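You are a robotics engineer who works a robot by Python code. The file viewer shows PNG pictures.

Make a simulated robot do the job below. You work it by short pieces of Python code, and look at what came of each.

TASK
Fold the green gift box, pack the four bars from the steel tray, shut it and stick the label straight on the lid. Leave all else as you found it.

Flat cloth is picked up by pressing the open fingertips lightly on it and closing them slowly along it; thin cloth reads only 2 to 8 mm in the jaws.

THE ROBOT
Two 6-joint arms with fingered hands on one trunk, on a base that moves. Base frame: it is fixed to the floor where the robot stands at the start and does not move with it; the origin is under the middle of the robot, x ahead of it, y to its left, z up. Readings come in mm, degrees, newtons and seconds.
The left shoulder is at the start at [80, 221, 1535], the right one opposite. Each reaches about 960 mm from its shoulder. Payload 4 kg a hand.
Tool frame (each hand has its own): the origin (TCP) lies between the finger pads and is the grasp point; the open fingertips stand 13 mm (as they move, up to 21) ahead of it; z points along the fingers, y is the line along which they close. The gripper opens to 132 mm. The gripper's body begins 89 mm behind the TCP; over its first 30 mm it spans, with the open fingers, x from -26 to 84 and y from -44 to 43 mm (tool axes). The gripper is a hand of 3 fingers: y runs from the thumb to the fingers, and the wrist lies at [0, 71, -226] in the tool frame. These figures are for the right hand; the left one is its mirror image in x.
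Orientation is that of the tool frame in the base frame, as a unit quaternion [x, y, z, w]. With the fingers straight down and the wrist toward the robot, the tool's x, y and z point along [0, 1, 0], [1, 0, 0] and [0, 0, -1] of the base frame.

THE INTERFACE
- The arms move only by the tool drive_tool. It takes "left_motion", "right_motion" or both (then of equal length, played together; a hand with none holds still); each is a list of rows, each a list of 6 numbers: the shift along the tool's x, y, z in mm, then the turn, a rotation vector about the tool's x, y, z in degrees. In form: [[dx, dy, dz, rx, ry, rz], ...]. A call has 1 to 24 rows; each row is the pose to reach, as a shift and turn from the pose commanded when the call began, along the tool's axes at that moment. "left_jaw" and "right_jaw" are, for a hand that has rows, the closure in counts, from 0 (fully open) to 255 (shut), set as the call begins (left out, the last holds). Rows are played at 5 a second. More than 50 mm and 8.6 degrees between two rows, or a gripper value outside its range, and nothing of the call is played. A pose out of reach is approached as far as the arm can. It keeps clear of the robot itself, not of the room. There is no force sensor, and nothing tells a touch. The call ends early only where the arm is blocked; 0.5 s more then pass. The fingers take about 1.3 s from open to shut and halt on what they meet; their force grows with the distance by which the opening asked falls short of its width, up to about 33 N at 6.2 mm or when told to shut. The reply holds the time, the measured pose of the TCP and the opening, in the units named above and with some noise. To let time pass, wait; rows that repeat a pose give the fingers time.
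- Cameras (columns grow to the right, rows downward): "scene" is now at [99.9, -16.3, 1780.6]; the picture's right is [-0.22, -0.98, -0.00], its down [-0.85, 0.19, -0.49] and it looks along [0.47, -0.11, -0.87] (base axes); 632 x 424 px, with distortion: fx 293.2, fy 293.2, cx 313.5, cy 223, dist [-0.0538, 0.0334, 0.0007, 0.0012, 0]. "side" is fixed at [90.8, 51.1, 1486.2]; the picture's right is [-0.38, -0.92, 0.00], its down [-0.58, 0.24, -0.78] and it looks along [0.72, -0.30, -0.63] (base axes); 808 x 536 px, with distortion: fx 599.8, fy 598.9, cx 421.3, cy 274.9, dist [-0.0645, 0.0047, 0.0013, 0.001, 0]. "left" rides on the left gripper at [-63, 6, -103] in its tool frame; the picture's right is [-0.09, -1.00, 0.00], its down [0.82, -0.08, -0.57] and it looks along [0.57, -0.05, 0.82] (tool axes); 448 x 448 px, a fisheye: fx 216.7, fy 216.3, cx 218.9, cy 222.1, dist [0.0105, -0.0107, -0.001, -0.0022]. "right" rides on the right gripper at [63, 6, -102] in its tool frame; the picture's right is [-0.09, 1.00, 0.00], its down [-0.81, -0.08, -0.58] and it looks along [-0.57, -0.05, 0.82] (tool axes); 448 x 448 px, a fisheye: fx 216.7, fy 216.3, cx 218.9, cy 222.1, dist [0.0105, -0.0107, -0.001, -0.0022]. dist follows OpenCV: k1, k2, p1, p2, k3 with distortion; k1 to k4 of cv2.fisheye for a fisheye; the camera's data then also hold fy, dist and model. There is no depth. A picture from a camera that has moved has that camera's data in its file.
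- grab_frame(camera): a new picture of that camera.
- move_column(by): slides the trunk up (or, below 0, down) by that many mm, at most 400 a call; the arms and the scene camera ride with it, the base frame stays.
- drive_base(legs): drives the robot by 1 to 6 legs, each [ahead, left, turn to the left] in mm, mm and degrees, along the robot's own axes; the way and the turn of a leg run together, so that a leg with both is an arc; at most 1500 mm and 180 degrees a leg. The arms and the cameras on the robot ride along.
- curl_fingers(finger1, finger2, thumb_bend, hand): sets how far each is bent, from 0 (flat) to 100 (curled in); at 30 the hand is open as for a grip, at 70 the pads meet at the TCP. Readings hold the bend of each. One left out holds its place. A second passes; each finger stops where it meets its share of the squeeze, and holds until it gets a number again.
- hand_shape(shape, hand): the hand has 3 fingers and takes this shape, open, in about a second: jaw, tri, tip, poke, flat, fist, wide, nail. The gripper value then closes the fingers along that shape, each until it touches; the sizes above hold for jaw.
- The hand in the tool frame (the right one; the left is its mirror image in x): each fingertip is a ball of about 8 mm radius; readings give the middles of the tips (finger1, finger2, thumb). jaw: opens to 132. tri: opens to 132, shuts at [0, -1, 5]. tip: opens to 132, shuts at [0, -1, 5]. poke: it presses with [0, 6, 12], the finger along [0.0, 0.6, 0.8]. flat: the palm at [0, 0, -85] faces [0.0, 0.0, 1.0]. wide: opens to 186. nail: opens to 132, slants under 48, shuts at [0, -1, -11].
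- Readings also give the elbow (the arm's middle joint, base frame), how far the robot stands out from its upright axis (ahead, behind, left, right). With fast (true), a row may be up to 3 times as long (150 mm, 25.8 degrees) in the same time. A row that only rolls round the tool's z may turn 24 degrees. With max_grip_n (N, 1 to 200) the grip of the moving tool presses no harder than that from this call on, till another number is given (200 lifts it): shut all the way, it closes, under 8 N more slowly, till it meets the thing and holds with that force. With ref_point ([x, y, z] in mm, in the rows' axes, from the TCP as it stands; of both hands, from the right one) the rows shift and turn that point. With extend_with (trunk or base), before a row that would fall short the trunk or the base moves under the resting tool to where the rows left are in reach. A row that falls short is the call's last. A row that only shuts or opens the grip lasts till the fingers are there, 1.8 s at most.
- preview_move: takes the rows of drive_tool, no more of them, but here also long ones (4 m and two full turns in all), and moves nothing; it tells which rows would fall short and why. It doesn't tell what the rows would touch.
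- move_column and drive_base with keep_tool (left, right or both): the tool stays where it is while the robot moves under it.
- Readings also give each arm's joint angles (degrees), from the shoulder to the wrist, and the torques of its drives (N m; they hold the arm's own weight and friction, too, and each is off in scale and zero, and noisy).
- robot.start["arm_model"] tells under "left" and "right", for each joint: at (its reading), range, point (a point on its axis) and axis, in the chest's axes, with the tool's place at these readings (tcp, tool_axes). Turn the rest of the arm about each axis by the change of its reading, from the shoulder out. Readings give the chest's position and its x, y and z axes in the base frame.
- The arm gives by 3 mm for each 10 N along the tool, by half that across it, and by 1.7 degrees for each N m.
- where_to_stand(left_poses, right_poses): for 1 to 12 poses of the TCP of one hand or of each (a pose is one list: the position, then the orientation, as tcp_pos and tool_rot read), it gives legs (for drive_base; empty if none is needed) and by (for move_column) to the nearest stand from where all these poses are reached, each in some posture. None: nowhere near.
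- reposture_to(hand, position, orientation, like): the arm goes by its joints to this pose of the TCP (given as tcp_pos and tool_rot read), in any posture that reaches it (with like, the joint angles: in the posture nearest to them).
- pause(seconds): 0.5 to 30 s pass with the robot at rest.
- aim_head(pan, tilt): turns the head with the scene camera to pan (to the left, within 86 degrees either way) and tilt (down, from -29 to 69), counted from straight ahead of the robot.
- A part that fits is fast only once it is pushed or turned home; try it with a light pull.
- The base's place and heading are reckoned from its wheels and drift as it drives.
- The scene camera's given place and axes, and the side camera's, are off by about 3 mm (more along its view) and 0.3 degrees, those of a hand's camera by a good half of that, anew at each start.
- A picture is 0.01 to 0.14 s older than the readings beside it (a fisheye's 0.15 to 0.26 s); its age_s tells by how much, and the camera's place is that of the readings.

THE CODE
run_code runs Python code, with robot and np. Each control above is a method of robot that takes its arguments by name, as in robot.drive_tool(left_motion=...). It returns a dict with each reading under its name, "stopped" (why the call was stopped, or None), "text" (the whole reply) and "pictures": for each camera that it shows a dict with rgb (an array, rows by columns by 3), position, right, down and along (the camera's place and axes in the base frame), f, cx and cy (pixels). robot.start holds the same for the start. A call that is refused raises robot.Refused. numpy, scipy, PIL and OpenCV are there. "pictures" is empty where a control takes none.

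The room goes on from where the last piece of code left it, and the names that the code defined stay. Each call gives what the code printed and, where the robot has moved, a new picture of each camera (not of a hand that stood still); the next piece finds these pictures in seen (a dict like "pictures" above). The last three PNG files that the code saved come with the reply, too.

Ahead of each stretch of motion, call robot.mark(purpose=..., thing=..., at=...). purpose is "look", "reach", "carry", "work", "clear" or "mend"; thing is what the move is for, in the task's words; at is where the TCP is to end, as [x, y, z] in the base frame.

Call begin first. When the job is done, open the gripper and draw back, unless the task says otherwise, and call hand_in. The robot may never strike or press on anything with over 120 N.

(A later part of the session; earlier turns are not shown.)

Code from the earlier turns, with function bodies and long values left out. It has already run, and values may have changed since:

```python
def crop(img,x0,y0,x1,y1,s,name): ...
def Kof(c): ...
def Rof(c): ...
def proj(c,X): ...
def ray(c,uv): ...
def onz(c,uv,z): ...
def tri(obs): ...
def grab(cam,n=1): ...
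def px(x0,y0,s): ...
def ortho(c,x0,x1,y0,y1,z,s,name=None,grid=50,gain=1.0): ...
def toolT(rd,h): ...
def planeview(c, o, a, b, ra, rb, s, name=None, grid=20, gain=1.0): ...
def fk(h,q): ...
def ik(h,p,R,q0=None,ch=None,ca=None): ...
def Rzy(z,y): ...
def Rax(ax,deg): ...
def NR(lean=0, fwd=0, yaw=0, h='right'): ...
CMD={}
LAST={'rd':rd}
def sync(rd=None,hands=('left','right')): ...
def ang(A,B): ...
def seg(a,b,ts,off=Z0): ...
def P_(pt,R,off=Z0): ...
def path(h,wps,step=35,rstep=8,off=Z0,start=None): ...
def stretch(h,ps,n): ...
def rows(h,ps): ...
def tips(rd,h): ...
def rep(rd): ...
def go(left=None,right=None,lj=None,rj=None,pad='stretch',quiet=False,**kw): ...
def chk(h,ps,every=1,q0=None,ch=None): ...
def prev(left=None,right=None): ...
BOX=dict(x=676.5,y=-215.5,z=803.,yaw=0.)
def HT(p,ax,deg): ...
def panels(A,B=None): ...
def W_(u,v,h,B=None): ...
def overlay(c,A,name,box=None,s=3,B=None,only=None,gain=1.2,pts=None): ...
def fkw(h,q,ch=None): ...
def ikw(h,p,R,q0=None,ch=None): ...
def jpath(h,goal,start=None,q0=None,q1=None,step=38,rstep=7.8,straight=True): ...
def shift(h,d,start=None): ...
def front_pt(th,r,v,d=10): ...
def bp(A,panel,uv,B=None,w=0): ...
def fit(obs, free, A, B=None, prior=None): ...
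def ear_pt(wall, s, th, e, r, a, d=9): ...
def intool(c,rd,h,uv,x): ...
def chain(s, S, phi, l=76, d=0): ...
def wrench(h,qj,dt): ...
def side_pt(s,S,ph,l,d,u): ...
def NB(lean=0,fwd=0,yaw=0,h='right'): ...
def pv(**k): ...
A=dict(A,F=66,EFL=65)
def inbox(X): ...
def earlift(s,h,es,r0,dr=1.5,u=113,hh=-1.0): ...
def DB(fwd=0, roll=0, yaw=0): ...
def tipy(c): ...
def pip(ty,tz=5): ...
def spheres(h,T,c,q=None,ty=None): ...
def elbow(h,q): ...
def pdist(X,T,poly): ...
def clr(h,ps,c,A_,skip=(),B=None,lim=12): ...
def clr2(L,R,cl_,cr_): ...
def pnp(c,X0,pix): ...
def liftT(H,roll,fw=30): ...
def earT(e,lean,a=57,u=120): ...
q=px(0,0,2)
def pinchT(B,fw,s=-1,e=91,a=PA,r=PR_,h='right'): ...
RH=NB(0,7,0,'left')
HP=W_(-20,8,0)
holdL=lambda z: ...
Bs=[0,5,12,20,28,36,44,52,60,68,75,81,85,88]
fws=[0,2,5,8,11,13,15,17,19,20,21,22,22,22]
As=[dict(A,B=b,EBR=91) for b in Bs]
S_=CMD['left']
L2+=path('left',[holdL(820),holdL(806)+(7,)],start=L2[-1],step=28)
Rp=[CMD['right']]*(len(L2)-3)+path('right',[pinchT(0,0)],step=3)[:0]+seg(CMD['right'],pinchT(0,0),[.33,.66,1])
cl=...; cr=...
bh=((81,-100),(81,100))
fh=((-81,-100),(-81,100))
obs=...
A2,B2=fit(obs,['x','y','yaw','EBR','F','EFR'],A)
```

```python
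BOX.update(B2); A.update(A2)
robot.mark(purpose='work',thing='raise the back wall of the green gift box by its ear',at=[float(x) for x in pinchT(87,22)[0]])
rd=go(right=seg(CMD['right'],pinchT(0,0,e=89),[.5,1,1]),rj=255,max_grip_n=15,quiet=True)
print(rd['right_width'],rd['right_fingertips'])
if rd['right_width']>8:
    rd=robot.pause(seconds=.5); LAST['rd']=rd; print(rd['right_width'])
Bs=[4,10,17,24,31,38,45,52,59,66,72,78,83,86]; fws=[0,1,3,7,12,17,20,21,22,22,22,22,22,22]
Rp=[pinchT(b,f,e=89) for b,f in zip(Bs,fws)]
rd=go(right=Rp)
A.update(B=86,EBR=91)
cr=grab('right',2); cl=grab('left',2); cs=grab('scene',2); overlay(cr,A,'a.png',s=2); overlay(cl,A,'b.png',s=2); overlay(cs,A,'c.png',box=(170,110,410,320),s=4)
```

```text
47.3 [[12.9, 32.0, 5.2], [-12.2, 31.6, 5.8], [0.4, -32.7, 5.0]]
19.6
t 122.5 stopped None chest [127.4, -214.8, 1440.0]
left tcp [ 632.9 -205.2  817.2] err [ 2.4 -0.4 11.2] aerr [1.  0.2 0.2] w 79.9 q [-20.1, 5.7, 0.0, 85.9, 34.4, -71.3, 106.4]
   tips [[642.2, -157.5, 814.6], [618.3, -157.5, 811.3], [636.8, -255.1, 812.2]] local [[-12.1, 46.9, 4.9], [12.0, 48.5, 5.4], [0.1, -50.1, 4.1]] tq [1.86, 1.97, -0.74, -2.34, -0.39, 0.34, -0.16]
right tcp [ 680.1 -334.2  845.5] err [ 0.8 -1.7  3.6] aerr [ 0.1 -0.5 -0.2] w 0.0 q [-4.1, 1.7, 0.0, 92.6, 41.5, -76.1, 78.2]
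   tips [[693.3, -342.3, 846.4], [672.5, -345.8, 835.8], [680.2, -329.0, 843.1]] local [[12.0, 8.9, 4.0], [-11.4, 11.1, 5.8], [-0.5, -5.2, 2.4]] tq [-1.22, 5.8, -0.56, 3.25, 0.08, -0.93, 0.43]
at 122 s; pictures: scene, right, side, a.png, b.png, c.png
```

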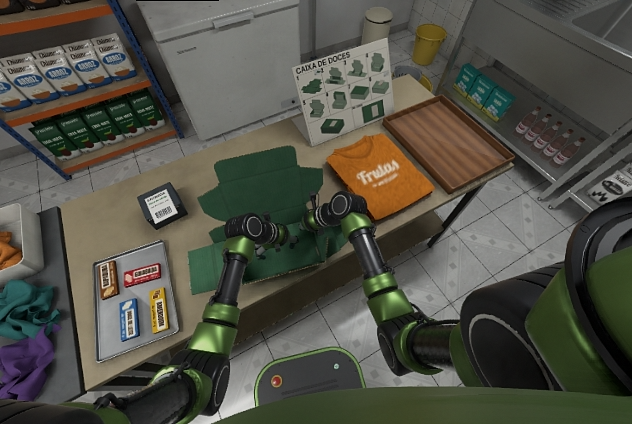

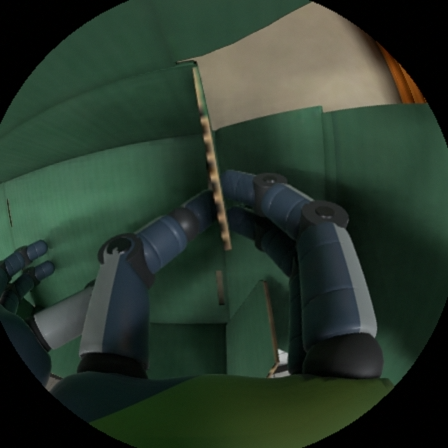

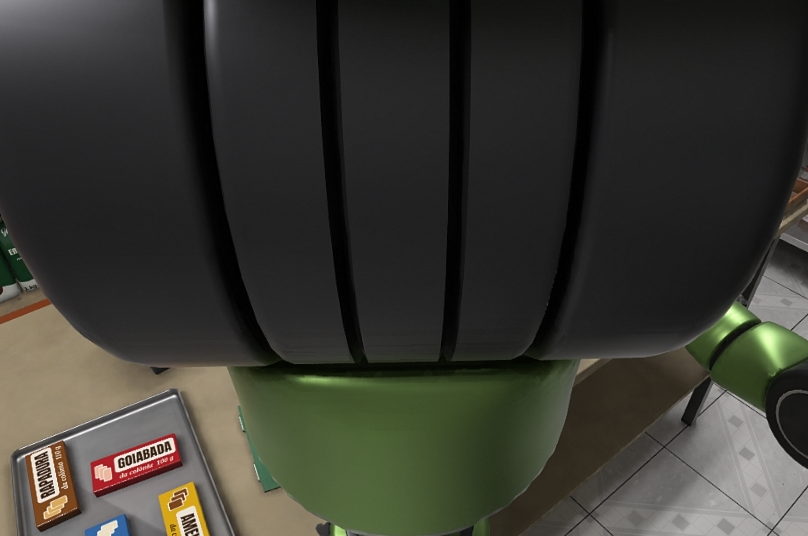

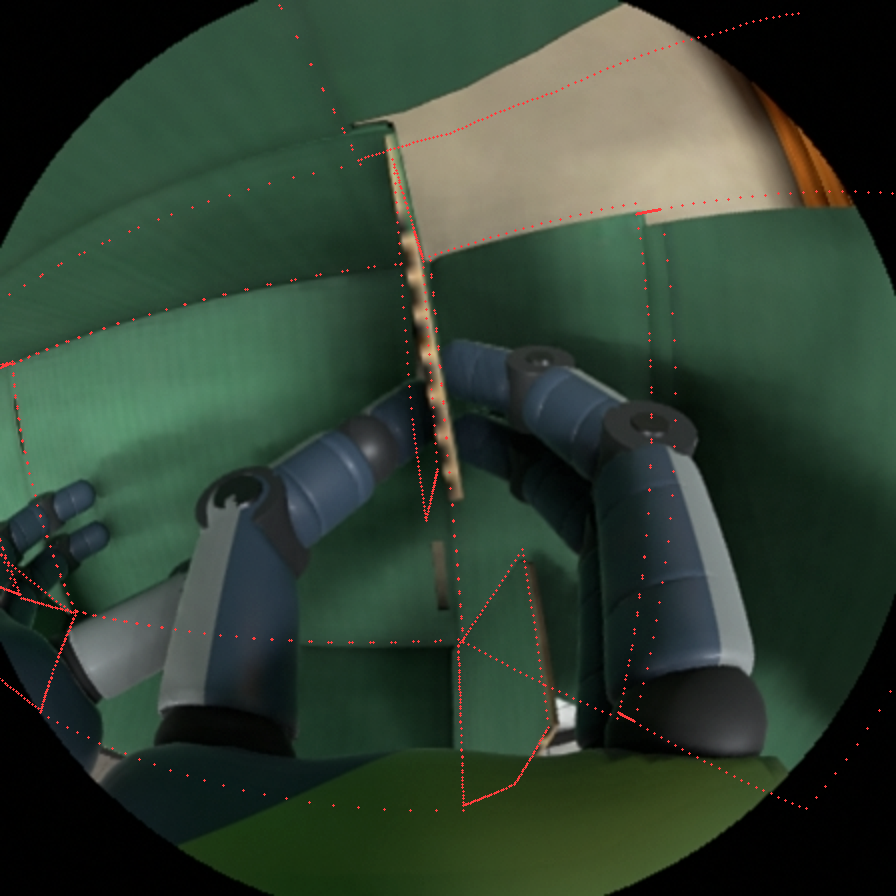

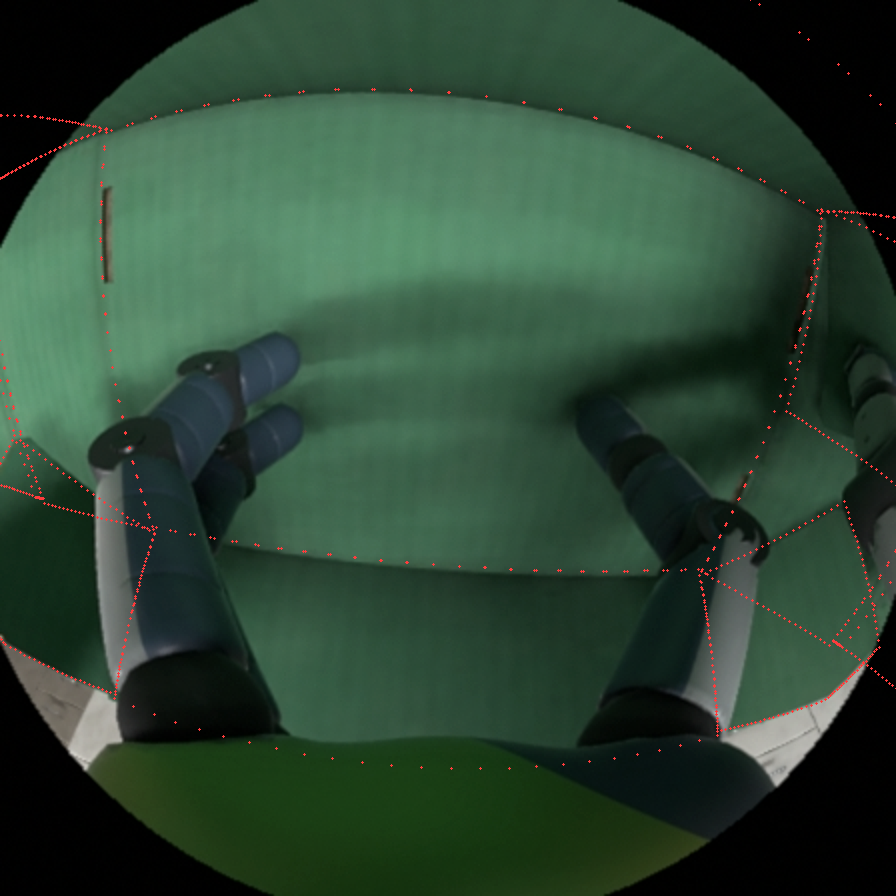

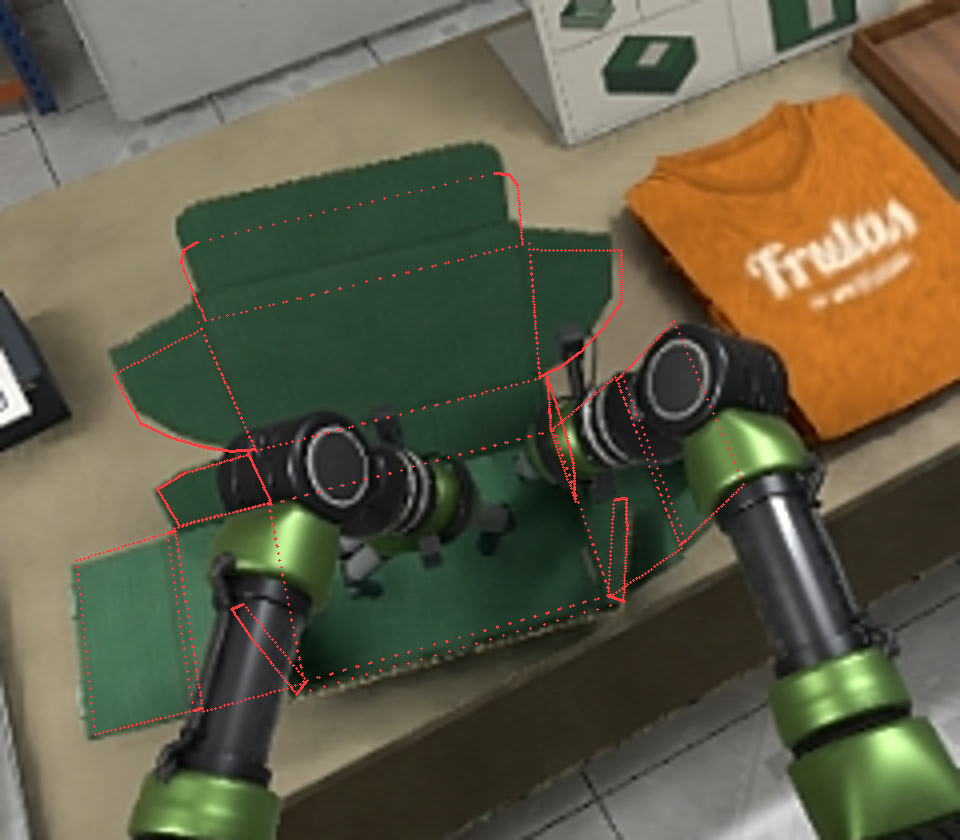

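```python
overlay(cr,None,'c.png',box=(150,40,300,330),s=4,gain=1.5)
lh=((160,-100),(160,100))
obs=[(cr,'B',(160,-117),q(352,127)),(cr,'B',(160,-123.5),q(392,122)),(cr,'B',lh,q(180,178)),(cr,'EBR',(143,-201),q(456,498)),(cr,'base',bh,q(260,287)),(cr,'base',bh,q(100,334)),(cr,'base',(-43,-120.5),q(441,575)),(cr,'base',fh,q(380,646)),(cr,'base',(43,120.5),q(20,428)),
(cl,'base',(43,120.5),q(107,234)),(cl,'base',bh,q(380,93)),(cl,'base',bh,q(700,154)),(cl,'base',fh,q(260,550)),(cl,'base',fh,q(600,575)),(cr,'DR',(203,-171),q(600,14))]
A2,B2=fit(obs,['x','y','yaw','B','EBR','L'],A); overlay(cr,A2,'a.png',s=2,B=B2); overlay(cs,A2,'b.png',box=(170,110,410,320),s=4,B=B2)
T=panels(A2,B2)['EBR'][0]
print(((tips(LAST['rd'],'right')-T[:3,3])@T[:3,:3]-[81,-123.5,0]).round(1))
```

```text
{'x': 642.2, 'y': -204.6, 'yaw': 3.9, 'B': 76.8, 'EBR': 82.4, 'L': 18.3} rms 2.49 max 10.4
[[ 34.2 -50.3 -10.7]
 [ 19.1 -68.4 -10.4]
 [ 28.3 -59.3   4.8]]
at 122 s; pictures: c.png, a.png, b.png
```

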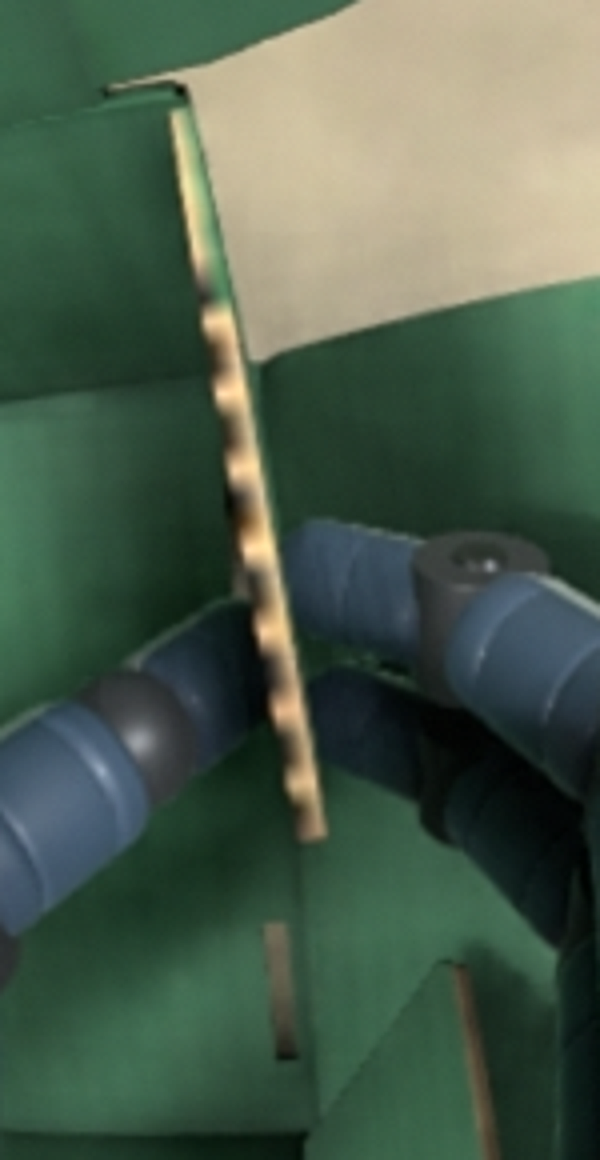

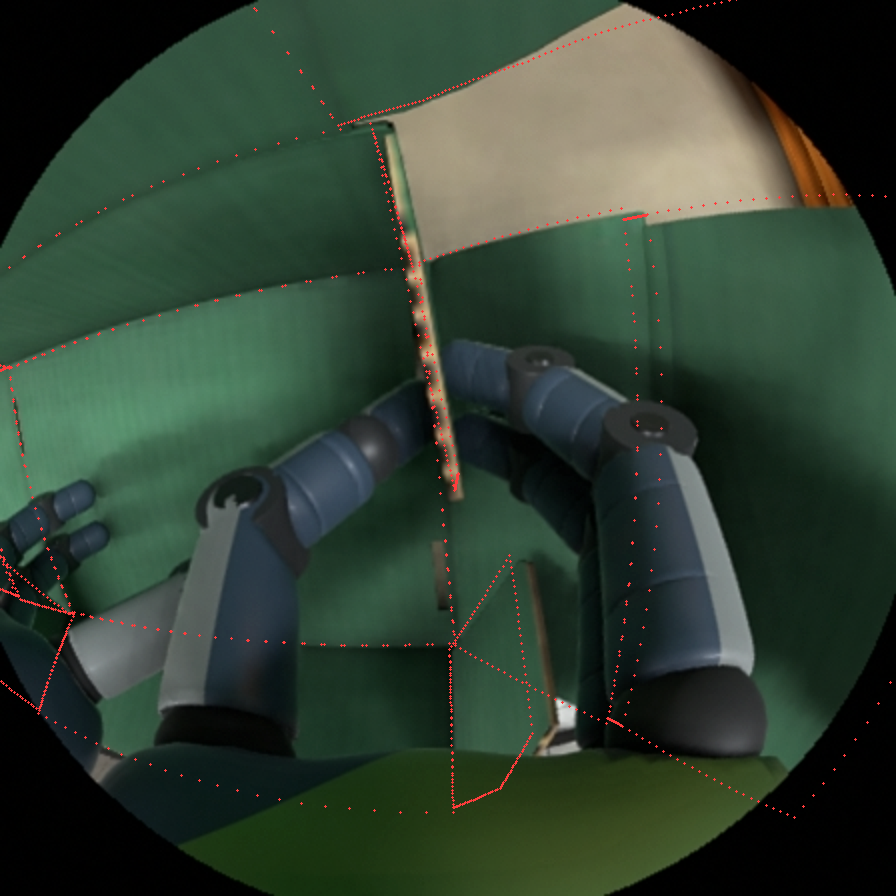

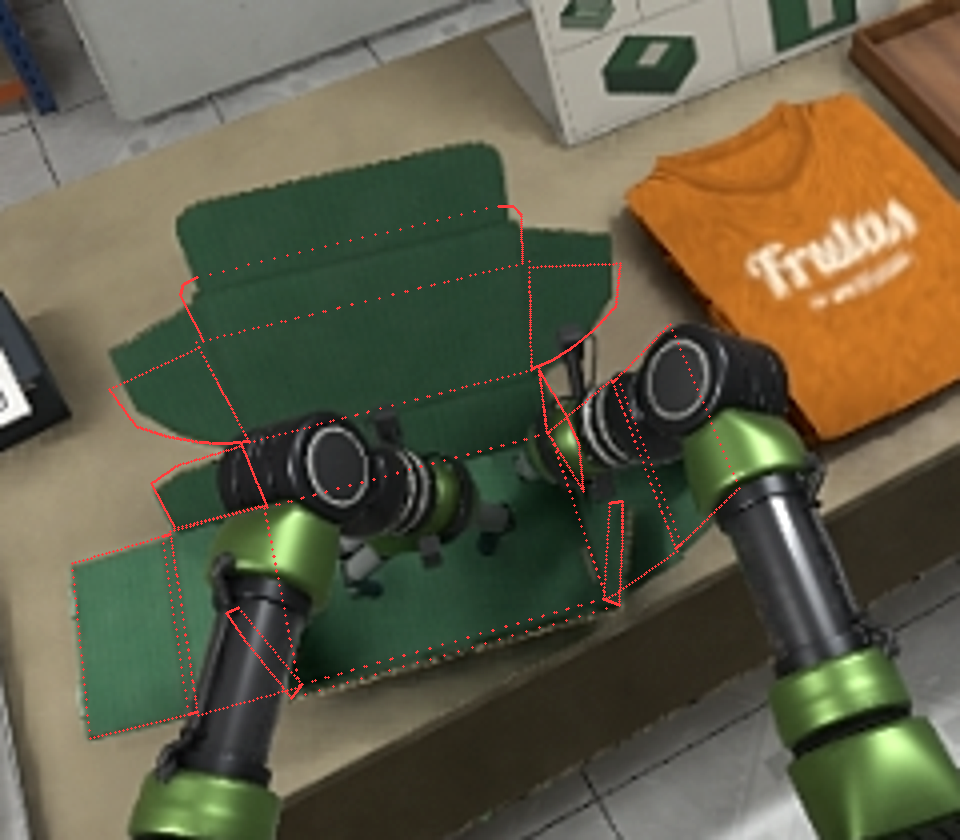

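```python
A.update(B=80,EBR=88,L=0,EFR=68,F=64)
pR=CMD['right'][0]; dR=Rax([0,0,1],BOX['yaw'])@[-6.5,0,-13.5]
Rp=path('right',[(pR+dR,NB(0,26))],step=5)
A90=dict(A,B=90)
clr('right',Rp,255,A90,skip=('EBR',))
def earL(e,yaw,fw,a=62,r=42,B=90,lean=0,c=110,d=9.5):
    R=NB(lean,fw,yaw,'left'); F=np.array([0,tipy(c),5.])
    n=ear_pt('B',1,B,e,r,a,d=1)-ear_pt('B',1,B,e,r,a,d=0)
    return P_(ear_pt('B',1,B,e,r,a,d=d+12*abs(R[:,0]@n)),R,F)
SW=[(0,45,42),(10,43,41),(21,40,39),(32,36,37),(43,31,35),(54,26,32),(65,20,30),(76,14,28),(87,8,26),(98,2,24),(109,-4,22),(119,-10,21),(127,-15,20),(133,-18,20)]
Ls=[earL(*w) for w in SW]
chk('left',Ls); clr('left',Ls,110,[dict(A90,EBL=w[0]) for w in SW]); clr2(Ls,[Rp[-1]],110,255)
pre=(Ls[0][0]+Rax([0,0,1],BOX['yaw'])@[6,34,4],Ls[0][1])
La=path('left',[(CMD['left'][0]+[4,0,22],NB(0,10,0,'left')),(W_(20,70,62),NB(0,20,3,'left')),(W_(30,150,68),NB(0,28,12,'left')),(W_(48,205,64),NB(0,38,32,'left')),pre,(Ls[0][0]+Rax([0,0,1],BOX['yaw'])@[6,4,0],Ls[0][1],16)],step=36)
print(len(La)); chk('left',La); clr('left',La,110,A90,skip=('base',)); pv(left=La+Ls)
print(inbox(pre[0]),inbox(Ls[0][0]))
```

```text
right clear {'SR': (-5.8, 2, 'f24'), 'PR': (2.3, 1, 'f24'), 'IR': (6.6, 0, 'f24'), 'EFR': (5.5, 2, 'f27'), 'base': (9.5, 2, 'f20'), 'table': (10.6, 2, 'f20')}
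left 14 rows; worst 0.0 qmin [ -18.5   -4.7    0.    77.    22.3 -100.4   23.4] qmax [ 13.2   8.9   0.   98.4  53.6 -56.7 117.5] end [-18.5   2.4   0.   92.6  22.3 -56.7 117.5]
left clear {'EBL': (-2.6, 0, 'f11'), 'DL': (9.5, 0, 'cam'), 'L': (0.3, 13, 'cam')}
hands (60.7, 13, 'th4', 'th4')
14
left 14 rows; worst 0.0 qmin [ -20.1   -2.6    0.    75.2   34.5 -103.8   20.9] qmax [ 17.7  10.9   0.   99.6  53.5 -69.8 105.3] end [  13.6   10.     0.    75.6   53.5 -100.5   22.9]
left clear {'EBL': (3.9, 13, 'f11'), 'DL': (3.5, 13, 'cam')}
every row is in reach
[[ 68.2 189.7  49.7]] [[ 62.2 155.7  45.7]]
at 122 s; pictures: scene, side
```

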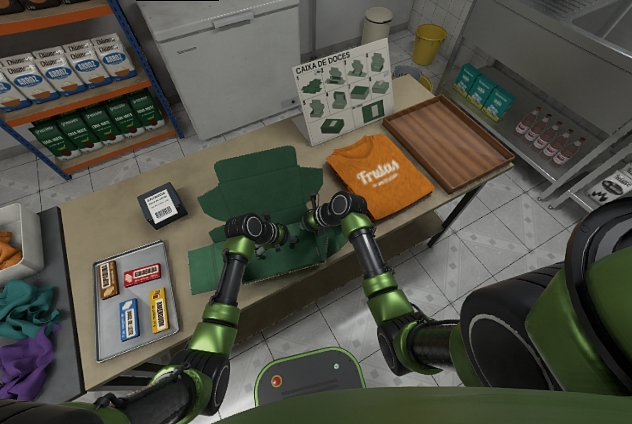

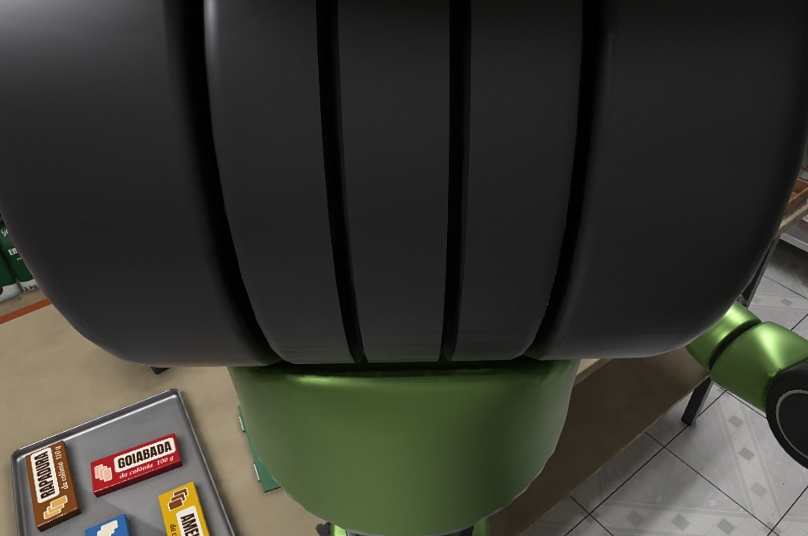

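```python
SW=[(0,45,47),(10,43,45),(21,40,42),(32,36,39),(43,31,36),(54,26,33),(65,20,30),(76,14,28),(87,8,27),(98,2,26),(109,-3,26),(119,-7,27),(127,-10,27),(133,-12,27)]
Ls=[earL(*w) for w in SW]
clr('left',Ls,110,[dict(A90,EBL=w[0]) for w in SW])
pre=(Ls[0][0]+Rax([0,0,1],BOX['yaw'])@[5,34,4],Ls[0][1])
La=path('left',[(CMD['left'][0]+[4,0,22],NB(0,10,0,'left')),(W_(20,70,62),NB(0,20,3,'left')),(W_(30,150,68),NB(0,29,12,'left')),(W_(46,205,64),NB(0,41,32,'left')),pre,(Ls[0][0]+Rax([0,0,1],BOX['yaw'])@[5,4,0],Ls[0][1],16)],step=36)
clr('left',La,110,A90,skip=('base',))
robot.mark(purpose='work',thing='hold the back wall of the green gift box upright',at=[float(x) for x in pR+dR])
rd=go(right=path('right',[(pR+dR,NB(0,24))],step=5),rj=255,max_grip_n=200)
robot.mark(purpose='reach',thing='back left ear of the green gift box',at=[float(x) for x in La[-1][0]])
rd=go(left=La,lj=110)
A.update(B=90)
cr=grab('right',2); cl=grab('left',2); cs=grab('scene',2); overlay(cr,A,'a.png',s=2); overlay(cl,A,'b.png',s=2); overlay(cs,A,'c.png',box=(170,110,410,320),s=4)
```

```text
left clear {'EBL': (-3.1, 0, 'f11'), 'EFL': (10.7, 2, 'th6')}
left clear {'EBL': (2.4, 13, 'f11')}
t 123.7 stopped None chest [127.4, -213.6, 1439.8]
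left tcp [ 632.9 -205.   817.6] err [ 2.4 -0.2 11.6] aerr [1.1 0.  0.1] w 81.2 q [-20.1, 5.7, 0.0, 85.8, 34.4, -71.2, 106.3]
   tips [[642.3, -157.3, 815.2], [618.2, -158.3, 811.9], [636.7, -254.9, 812.5]] local [[-12.1, 46.9, 4.9], [12.3, 47.5, 5.2], [0.1, -50.1, 4.1]] tq [1.46, 1.59, -0.63, -2.49, -0.41, 0.11, -0.01]
right tcp [ 675.4 -334.3  835.4] err [ 2.6 -1.4  7. ] aerr [ 0.2 -1.3 -0.2] w 1.3 q [-4.0, -0.6, 0.0, 92.6, 42.4, -72.5, 74.6]
   tips [[687.6, -341.8, 837.5], [667.5, -344.1, 825.7], [676.1, -330.8, 834.2]] local [[11.5, 8.3, 3.1], [-11.8, 9.3, 5.1], [0.3, -3.4, 1.5]] tq [-0.32, 1.84, -0.53, -0.09, -0.35, -1.55, 0.83]
t 127.8 stopped None chest [129.7, -213.4, 1440.5]
left tcp [700.5 -43.8 848.8] err [0.6 0.8 1.4] aerr [ 0.  -0.2 -0.4] w 74.4 q [15.5, 8.3, 0.0, 75.9, 56.4, -100.1, 17.5]
   tips [[739.0, -18.0, 854.4], [726.4, -7.1, 835.9], [671.8, -80.2, 845.5]] local [[-12.0, 44.9, 4.8], [12.9, 44.6, 5.2], [0.5, -46.3, 4.1]] tq [0.59, 9.76, -0.58, 8.56, 1.07, -0.19, 0.08]
right tcp [ 673.8 -333.1  835.1] err [ 1.  -0.2  6.7] aerr [ 0.2 -1.2 -0.1] w 1.0 q [-4.0, -0.8, 0.0, 92.9, 42.5, -72.6, 74.7]
   tips [[686.8, -340.8, 837.0], [665.9, -342.9, 825.4], [674.5, -329.6, 833.9]] local [[12.1, 8.5, 3.6], [-11.8, 9.3, 5.1], [0.3, -3.4, 1.5]] tq [-0.25, 3.8, -0.78, 0.21, -0.54, -0.79, 0.55]
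at 128 s; pictures: scene, right, left, side, a.png, b.png, c.png
```

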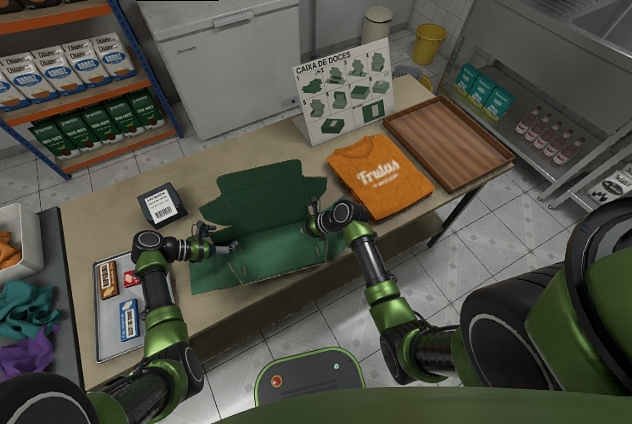

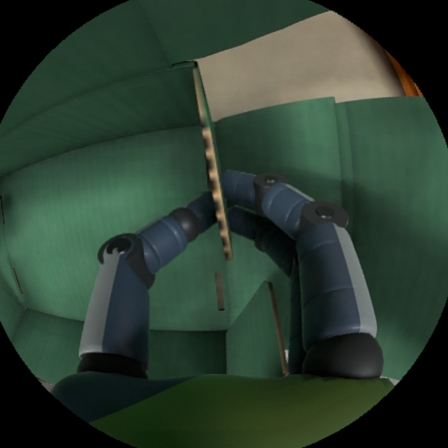

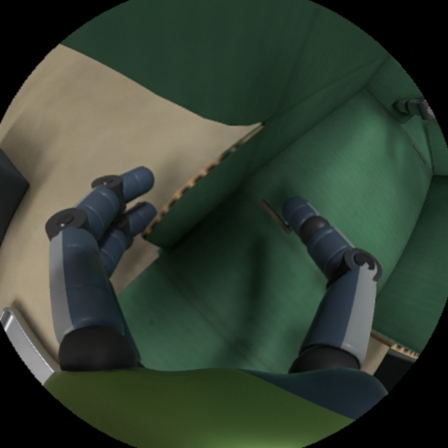

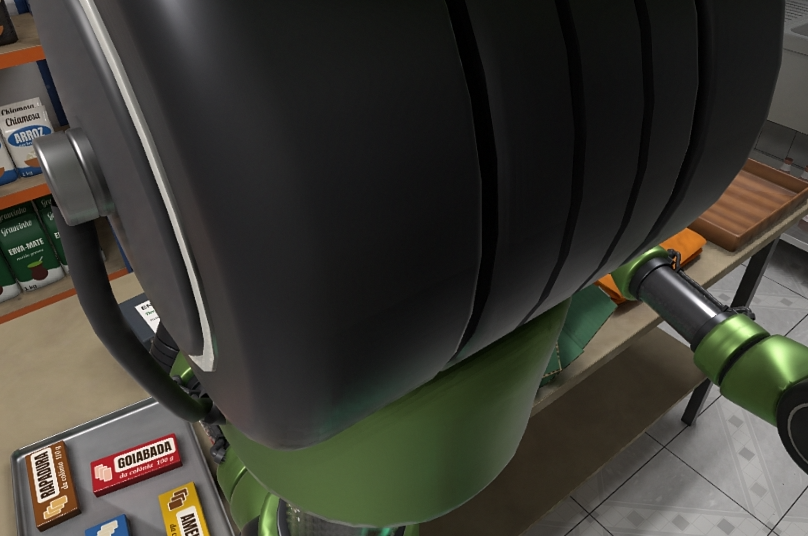

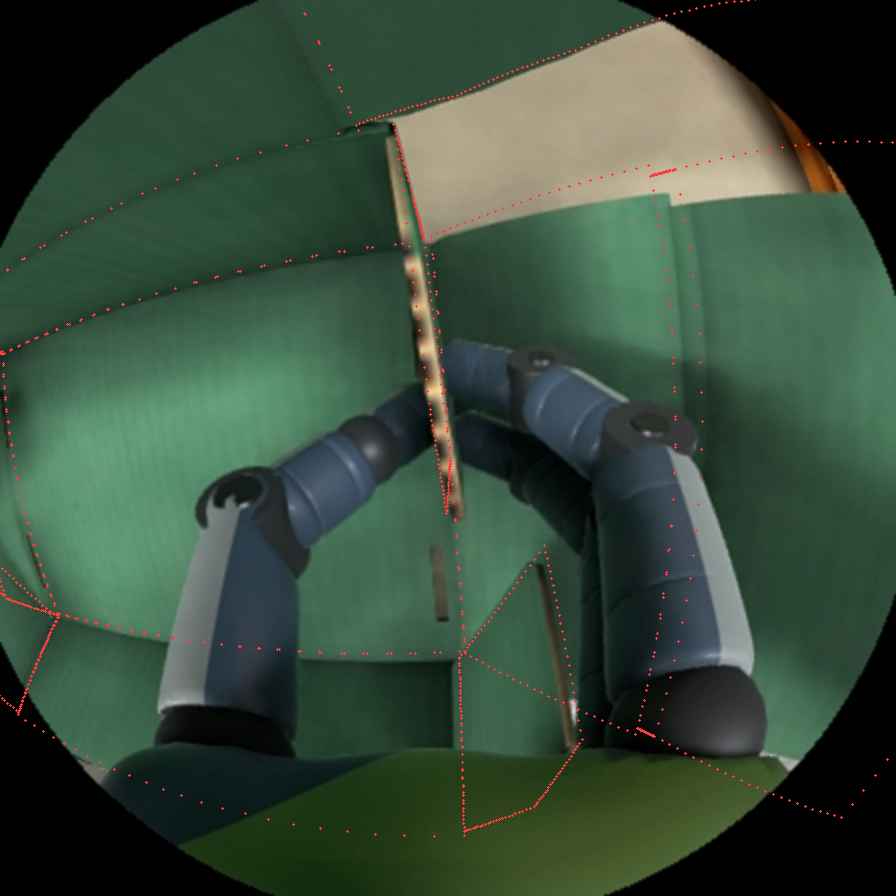

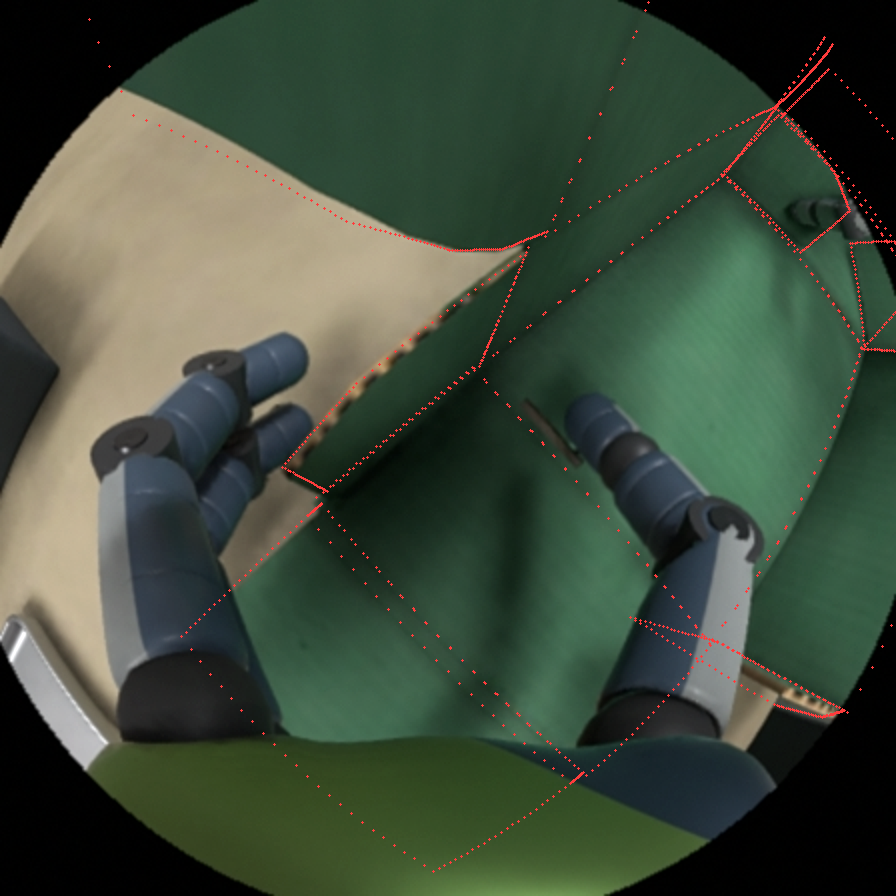

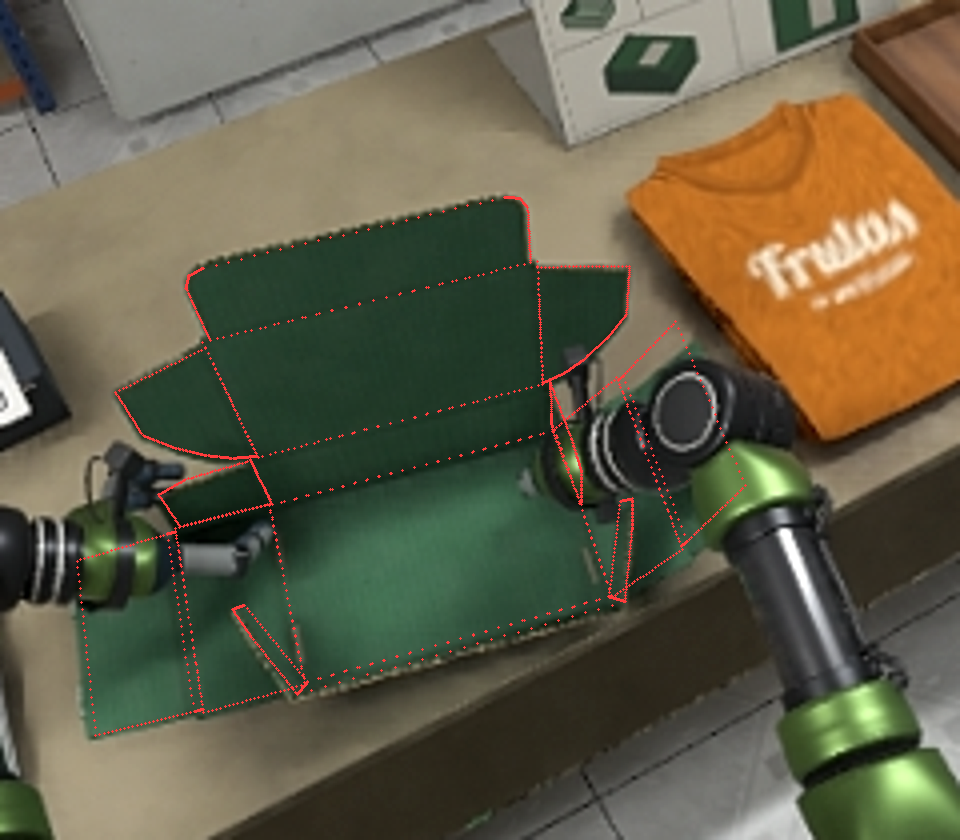

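```python
def holdEL(z,e=115,a=55,fw=25,B=87):
    p=ear_pt('B',1,B,e,15,a,d=1.5); return (np.array([p[0],p[1],z]),NB(0,fw,90-e,'left'))
Ls=[earL(*w) for w in SW[1:]]
Lb=path('left',[holdEL(821.5)],start=Ls[-1],step=14)
print(len(Lb)); chk('left',Ls+Lb); clr('left',Lb,110,dict(A,EBL=90),skip=('EBL',)); clr('left',[Lb[-1]],255,dict(A,B=88),skip=('EBL',))
Rp=[CMD['right']]*len(Ls)+seg(CMD['right'],shift('right',(1.5,0,6.5)),np.arange(1,len(Lb)+1)/len(Lb))
if pv(left=Ls+Lb,right=Rp):
    robot.mark(purpose='work',thing='fold the back left ear of the green gift box',at=[float(x) for x in Lb[-1][0]])
    rd=go(left=Ls+Lb,right=Rp)
    A.update(B=87,EBL=85)
    cr=grab('right',2); cl=grab('left',2); cs=grab('scene',2); overlay(cr,A,'a.png',s=2); overlay(cl,A,'b.png',s=2); overlay(cs,A,'c.png',box=(170,110,410,320),s=4)
```

```text
5
left 18 rows; worst 0.0 qmin [-19.7  -5.1   0.   80.3  18.3 -98.4  22. ] qmax [ 14.2   5.3   0.   99.   55.8 -47.  118.1] end [-15.4  -3.4   0.   93.2  18.3 -47.  118.1]
left clear {'base': (6.0, 4, 'th0'), 'EFL': (-2.3, 4, 'f14'), 'SL': (0.9, 4, 'f10'), 'table': (3.9, 4, 'f10')}
left clear {'base': (0.9, 0, 'f10'), 'table': (3.9, 0, 'f10')}
every row is in reach
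t 132.0 stopped None chest [130.1, -216.9, 1440.2]
left tcp [ 670.5 -106.2  822. ] err [ 1.8 -1.1  0.5] aerr [-0.   0.1 -0.6] w 74.4 q [-15.0, -3.9, 0.0, 94.3, 19.1, -47.7, 117.0]
   tips [[660.5, -59.7, 821.3], [642.2, -70.6, 812.2], [693.8, -146.4, 817.8]] local [[-11.7, 45.7, 6.2], [11.5, 44.7, 5.5], [0.4, -46.4, 4.4]] tq [3.89, 6.16, -0.5, 7.57, -0.24, 0.32, 0.17]
right tcp [ 674.6 -336.9  837.3] err [ 0.3 -4.   2.4] aerr [ 0.2 -0.6 -0.2] w 0.4 q [-3.8, -0.4, 0.0, 93.1, 42.2, -73.4, 75.4]
   tips [[687.8, -346.5, 837.3], [665.1, -344.7, 830.2], [675.8, -331.6, 833.5]] local [[11.4, 10.4, 5.2], [-12.0, 7.2, 2.3], [-0.2, -5.2, 4.1]] tq [-1.4, 7.16, -0.53, 3.38, 0.55, -0.83, 0.23]
at 132 s; pictures: scene, left, side, a.png, b.png, c.png
```

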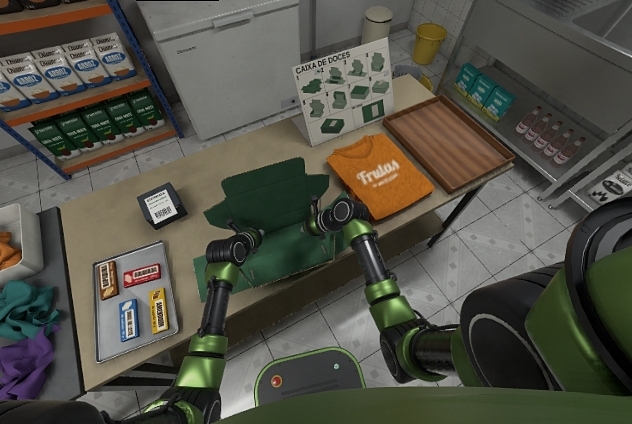

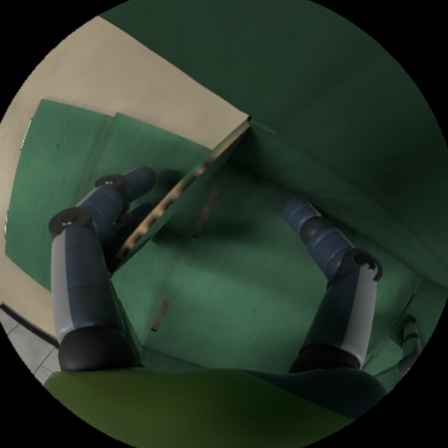

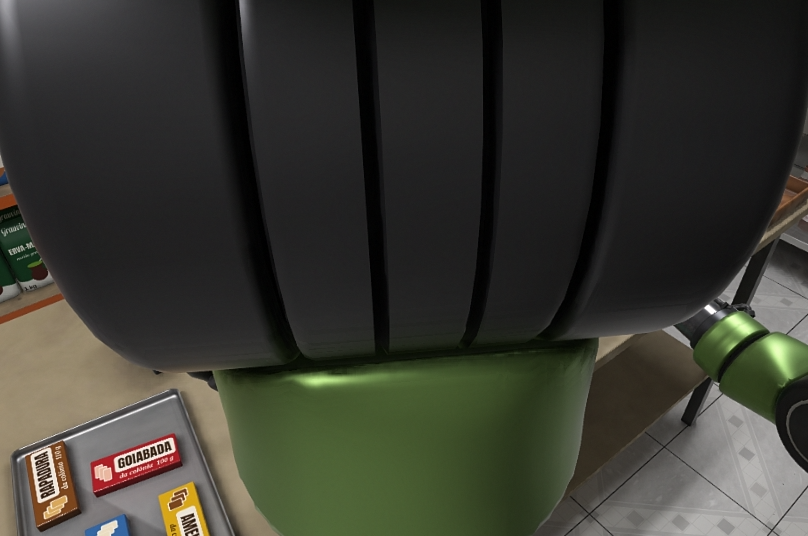

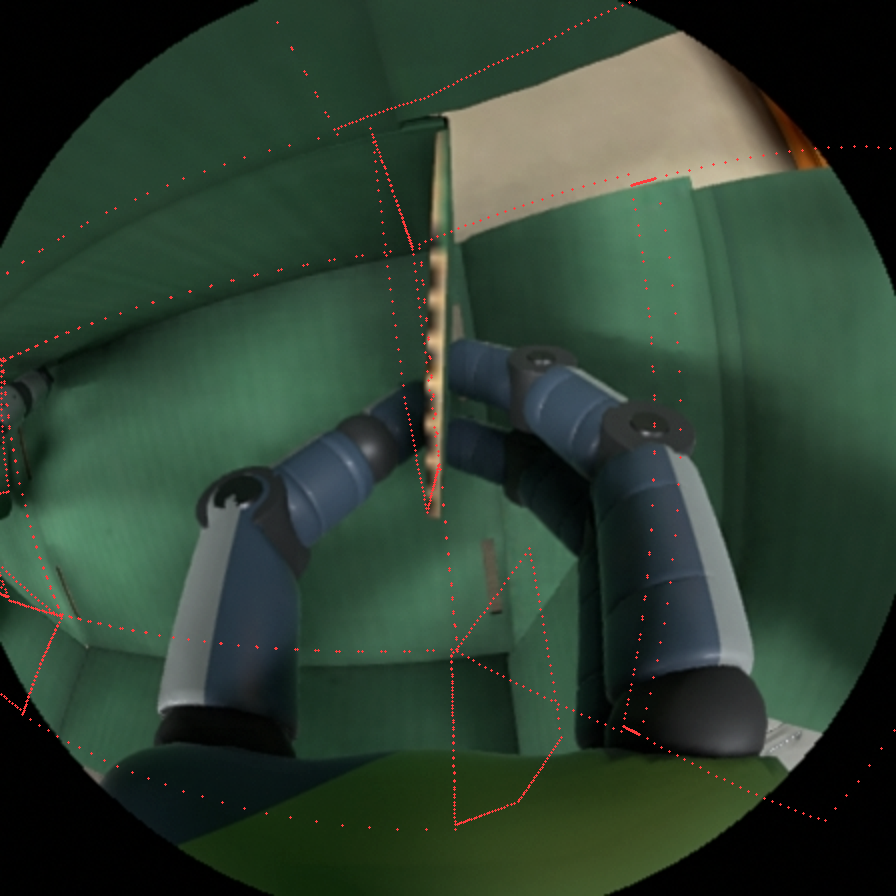

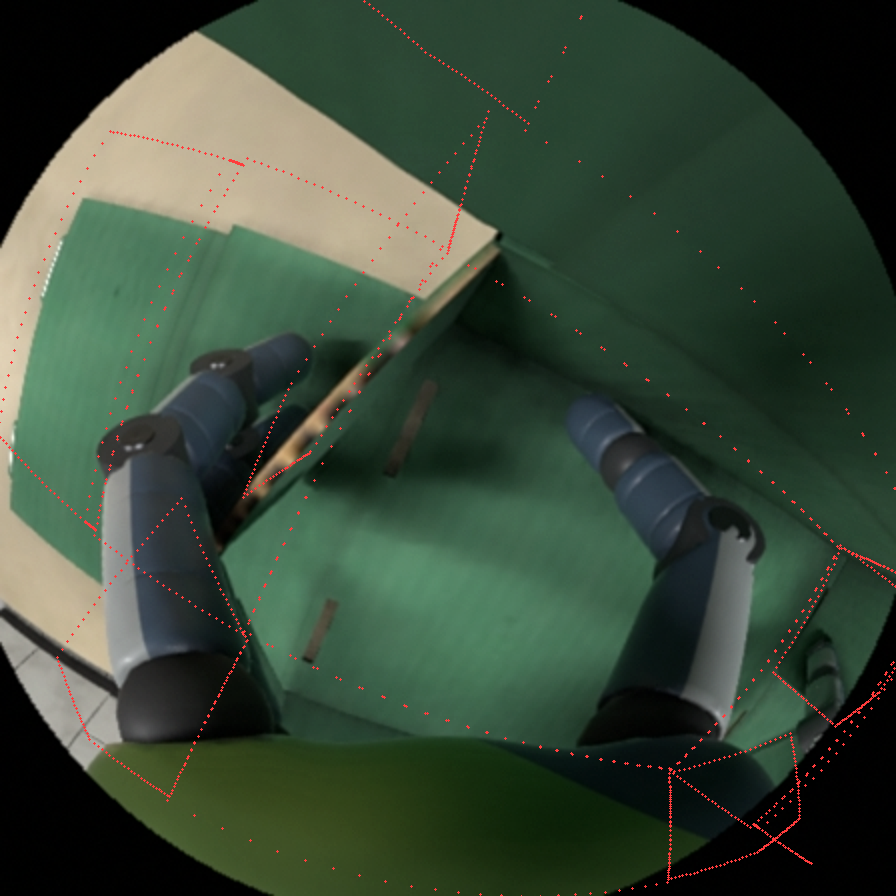

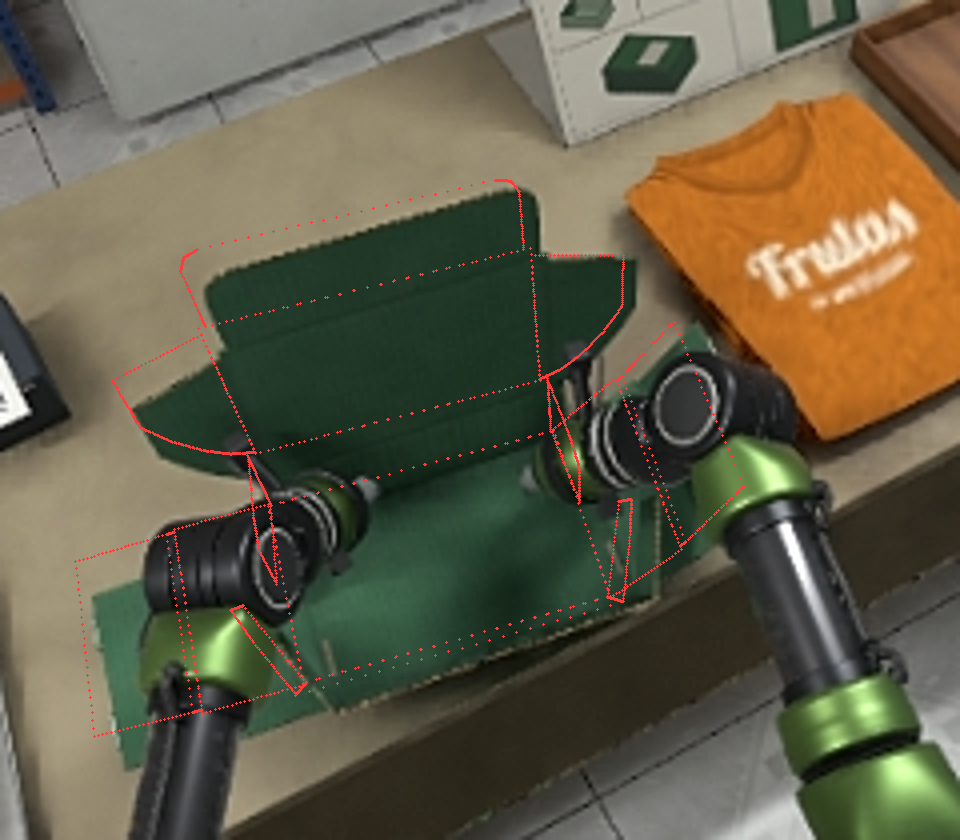

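```python
obs=[(cr,'base',(-43,-120.5),q(492,577)),(cr,'B',(160,-117),q(400,125)),(cr,'B',(160,-123.5),q(447,117)),(cr,'base',bh,q(260,289)),(cr,'base',bh,q(100,339)),(cr,'base',fh,q(400,662)),(cr,'base',(-43,120.5),q(67,592)),(cr,'EBR',(143,-201),q(435,516)),(cr,'SR',(82.5,-206),q(689,177)),
(cl,'base',(43,120.5),q(411,428)),(cl,'base',(-43,120.5),q(321,630)),(cl,'IL',(76.5,289),q(83,198)),(cl,'SL',(82.5,206),q(233,226)),(cl,'B',(160,123.5),q(498,233)),(cl,'EBL',((155,176),(143,201)),q(270,470)),(cl,'EBL',((158,123.5),(155,176)),q(450,290))]
A2,B2=fit(obs,['x','y','yaw','B','EBR','EBL','SR'],A); overlay(cr,A2,'a.png',s=2,B=B2); overlay(cl,A2,'b.png',s=2,B=B2); overlay(cs,A2,'c.png',box=(170,110,410,320),s=4,B=B2)
old=dict(BOX); BOX.update(B2); A.update(A2)
print([inbox(t).round(1) for t in tips(LAST['rd'],'left')]); print([W_(u,v,0).round(0) for u,v in((-81,-126),(-81,126),(81,-126))])
```

```text
{'x': 635.7, 'y': -227.4, 'yaw': 7.9, 'B': 86.4, 'EBR': 99.5, 'EBL': 69.9, 'SR': 37.9} rms 1.37 max 3.4
[array([[ 47.7, 162.7,  19.3]]), array([[ 28. , 154.4,  10.2]]), array([[68.7, 72.2, 15.8]])]
[array([ 573., -363.,  802.]), array([ 538., -114.,  802.]), array([ 733., -341.,  802.])]
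at 132 s; pictures: a.png, b.png, c.png
```

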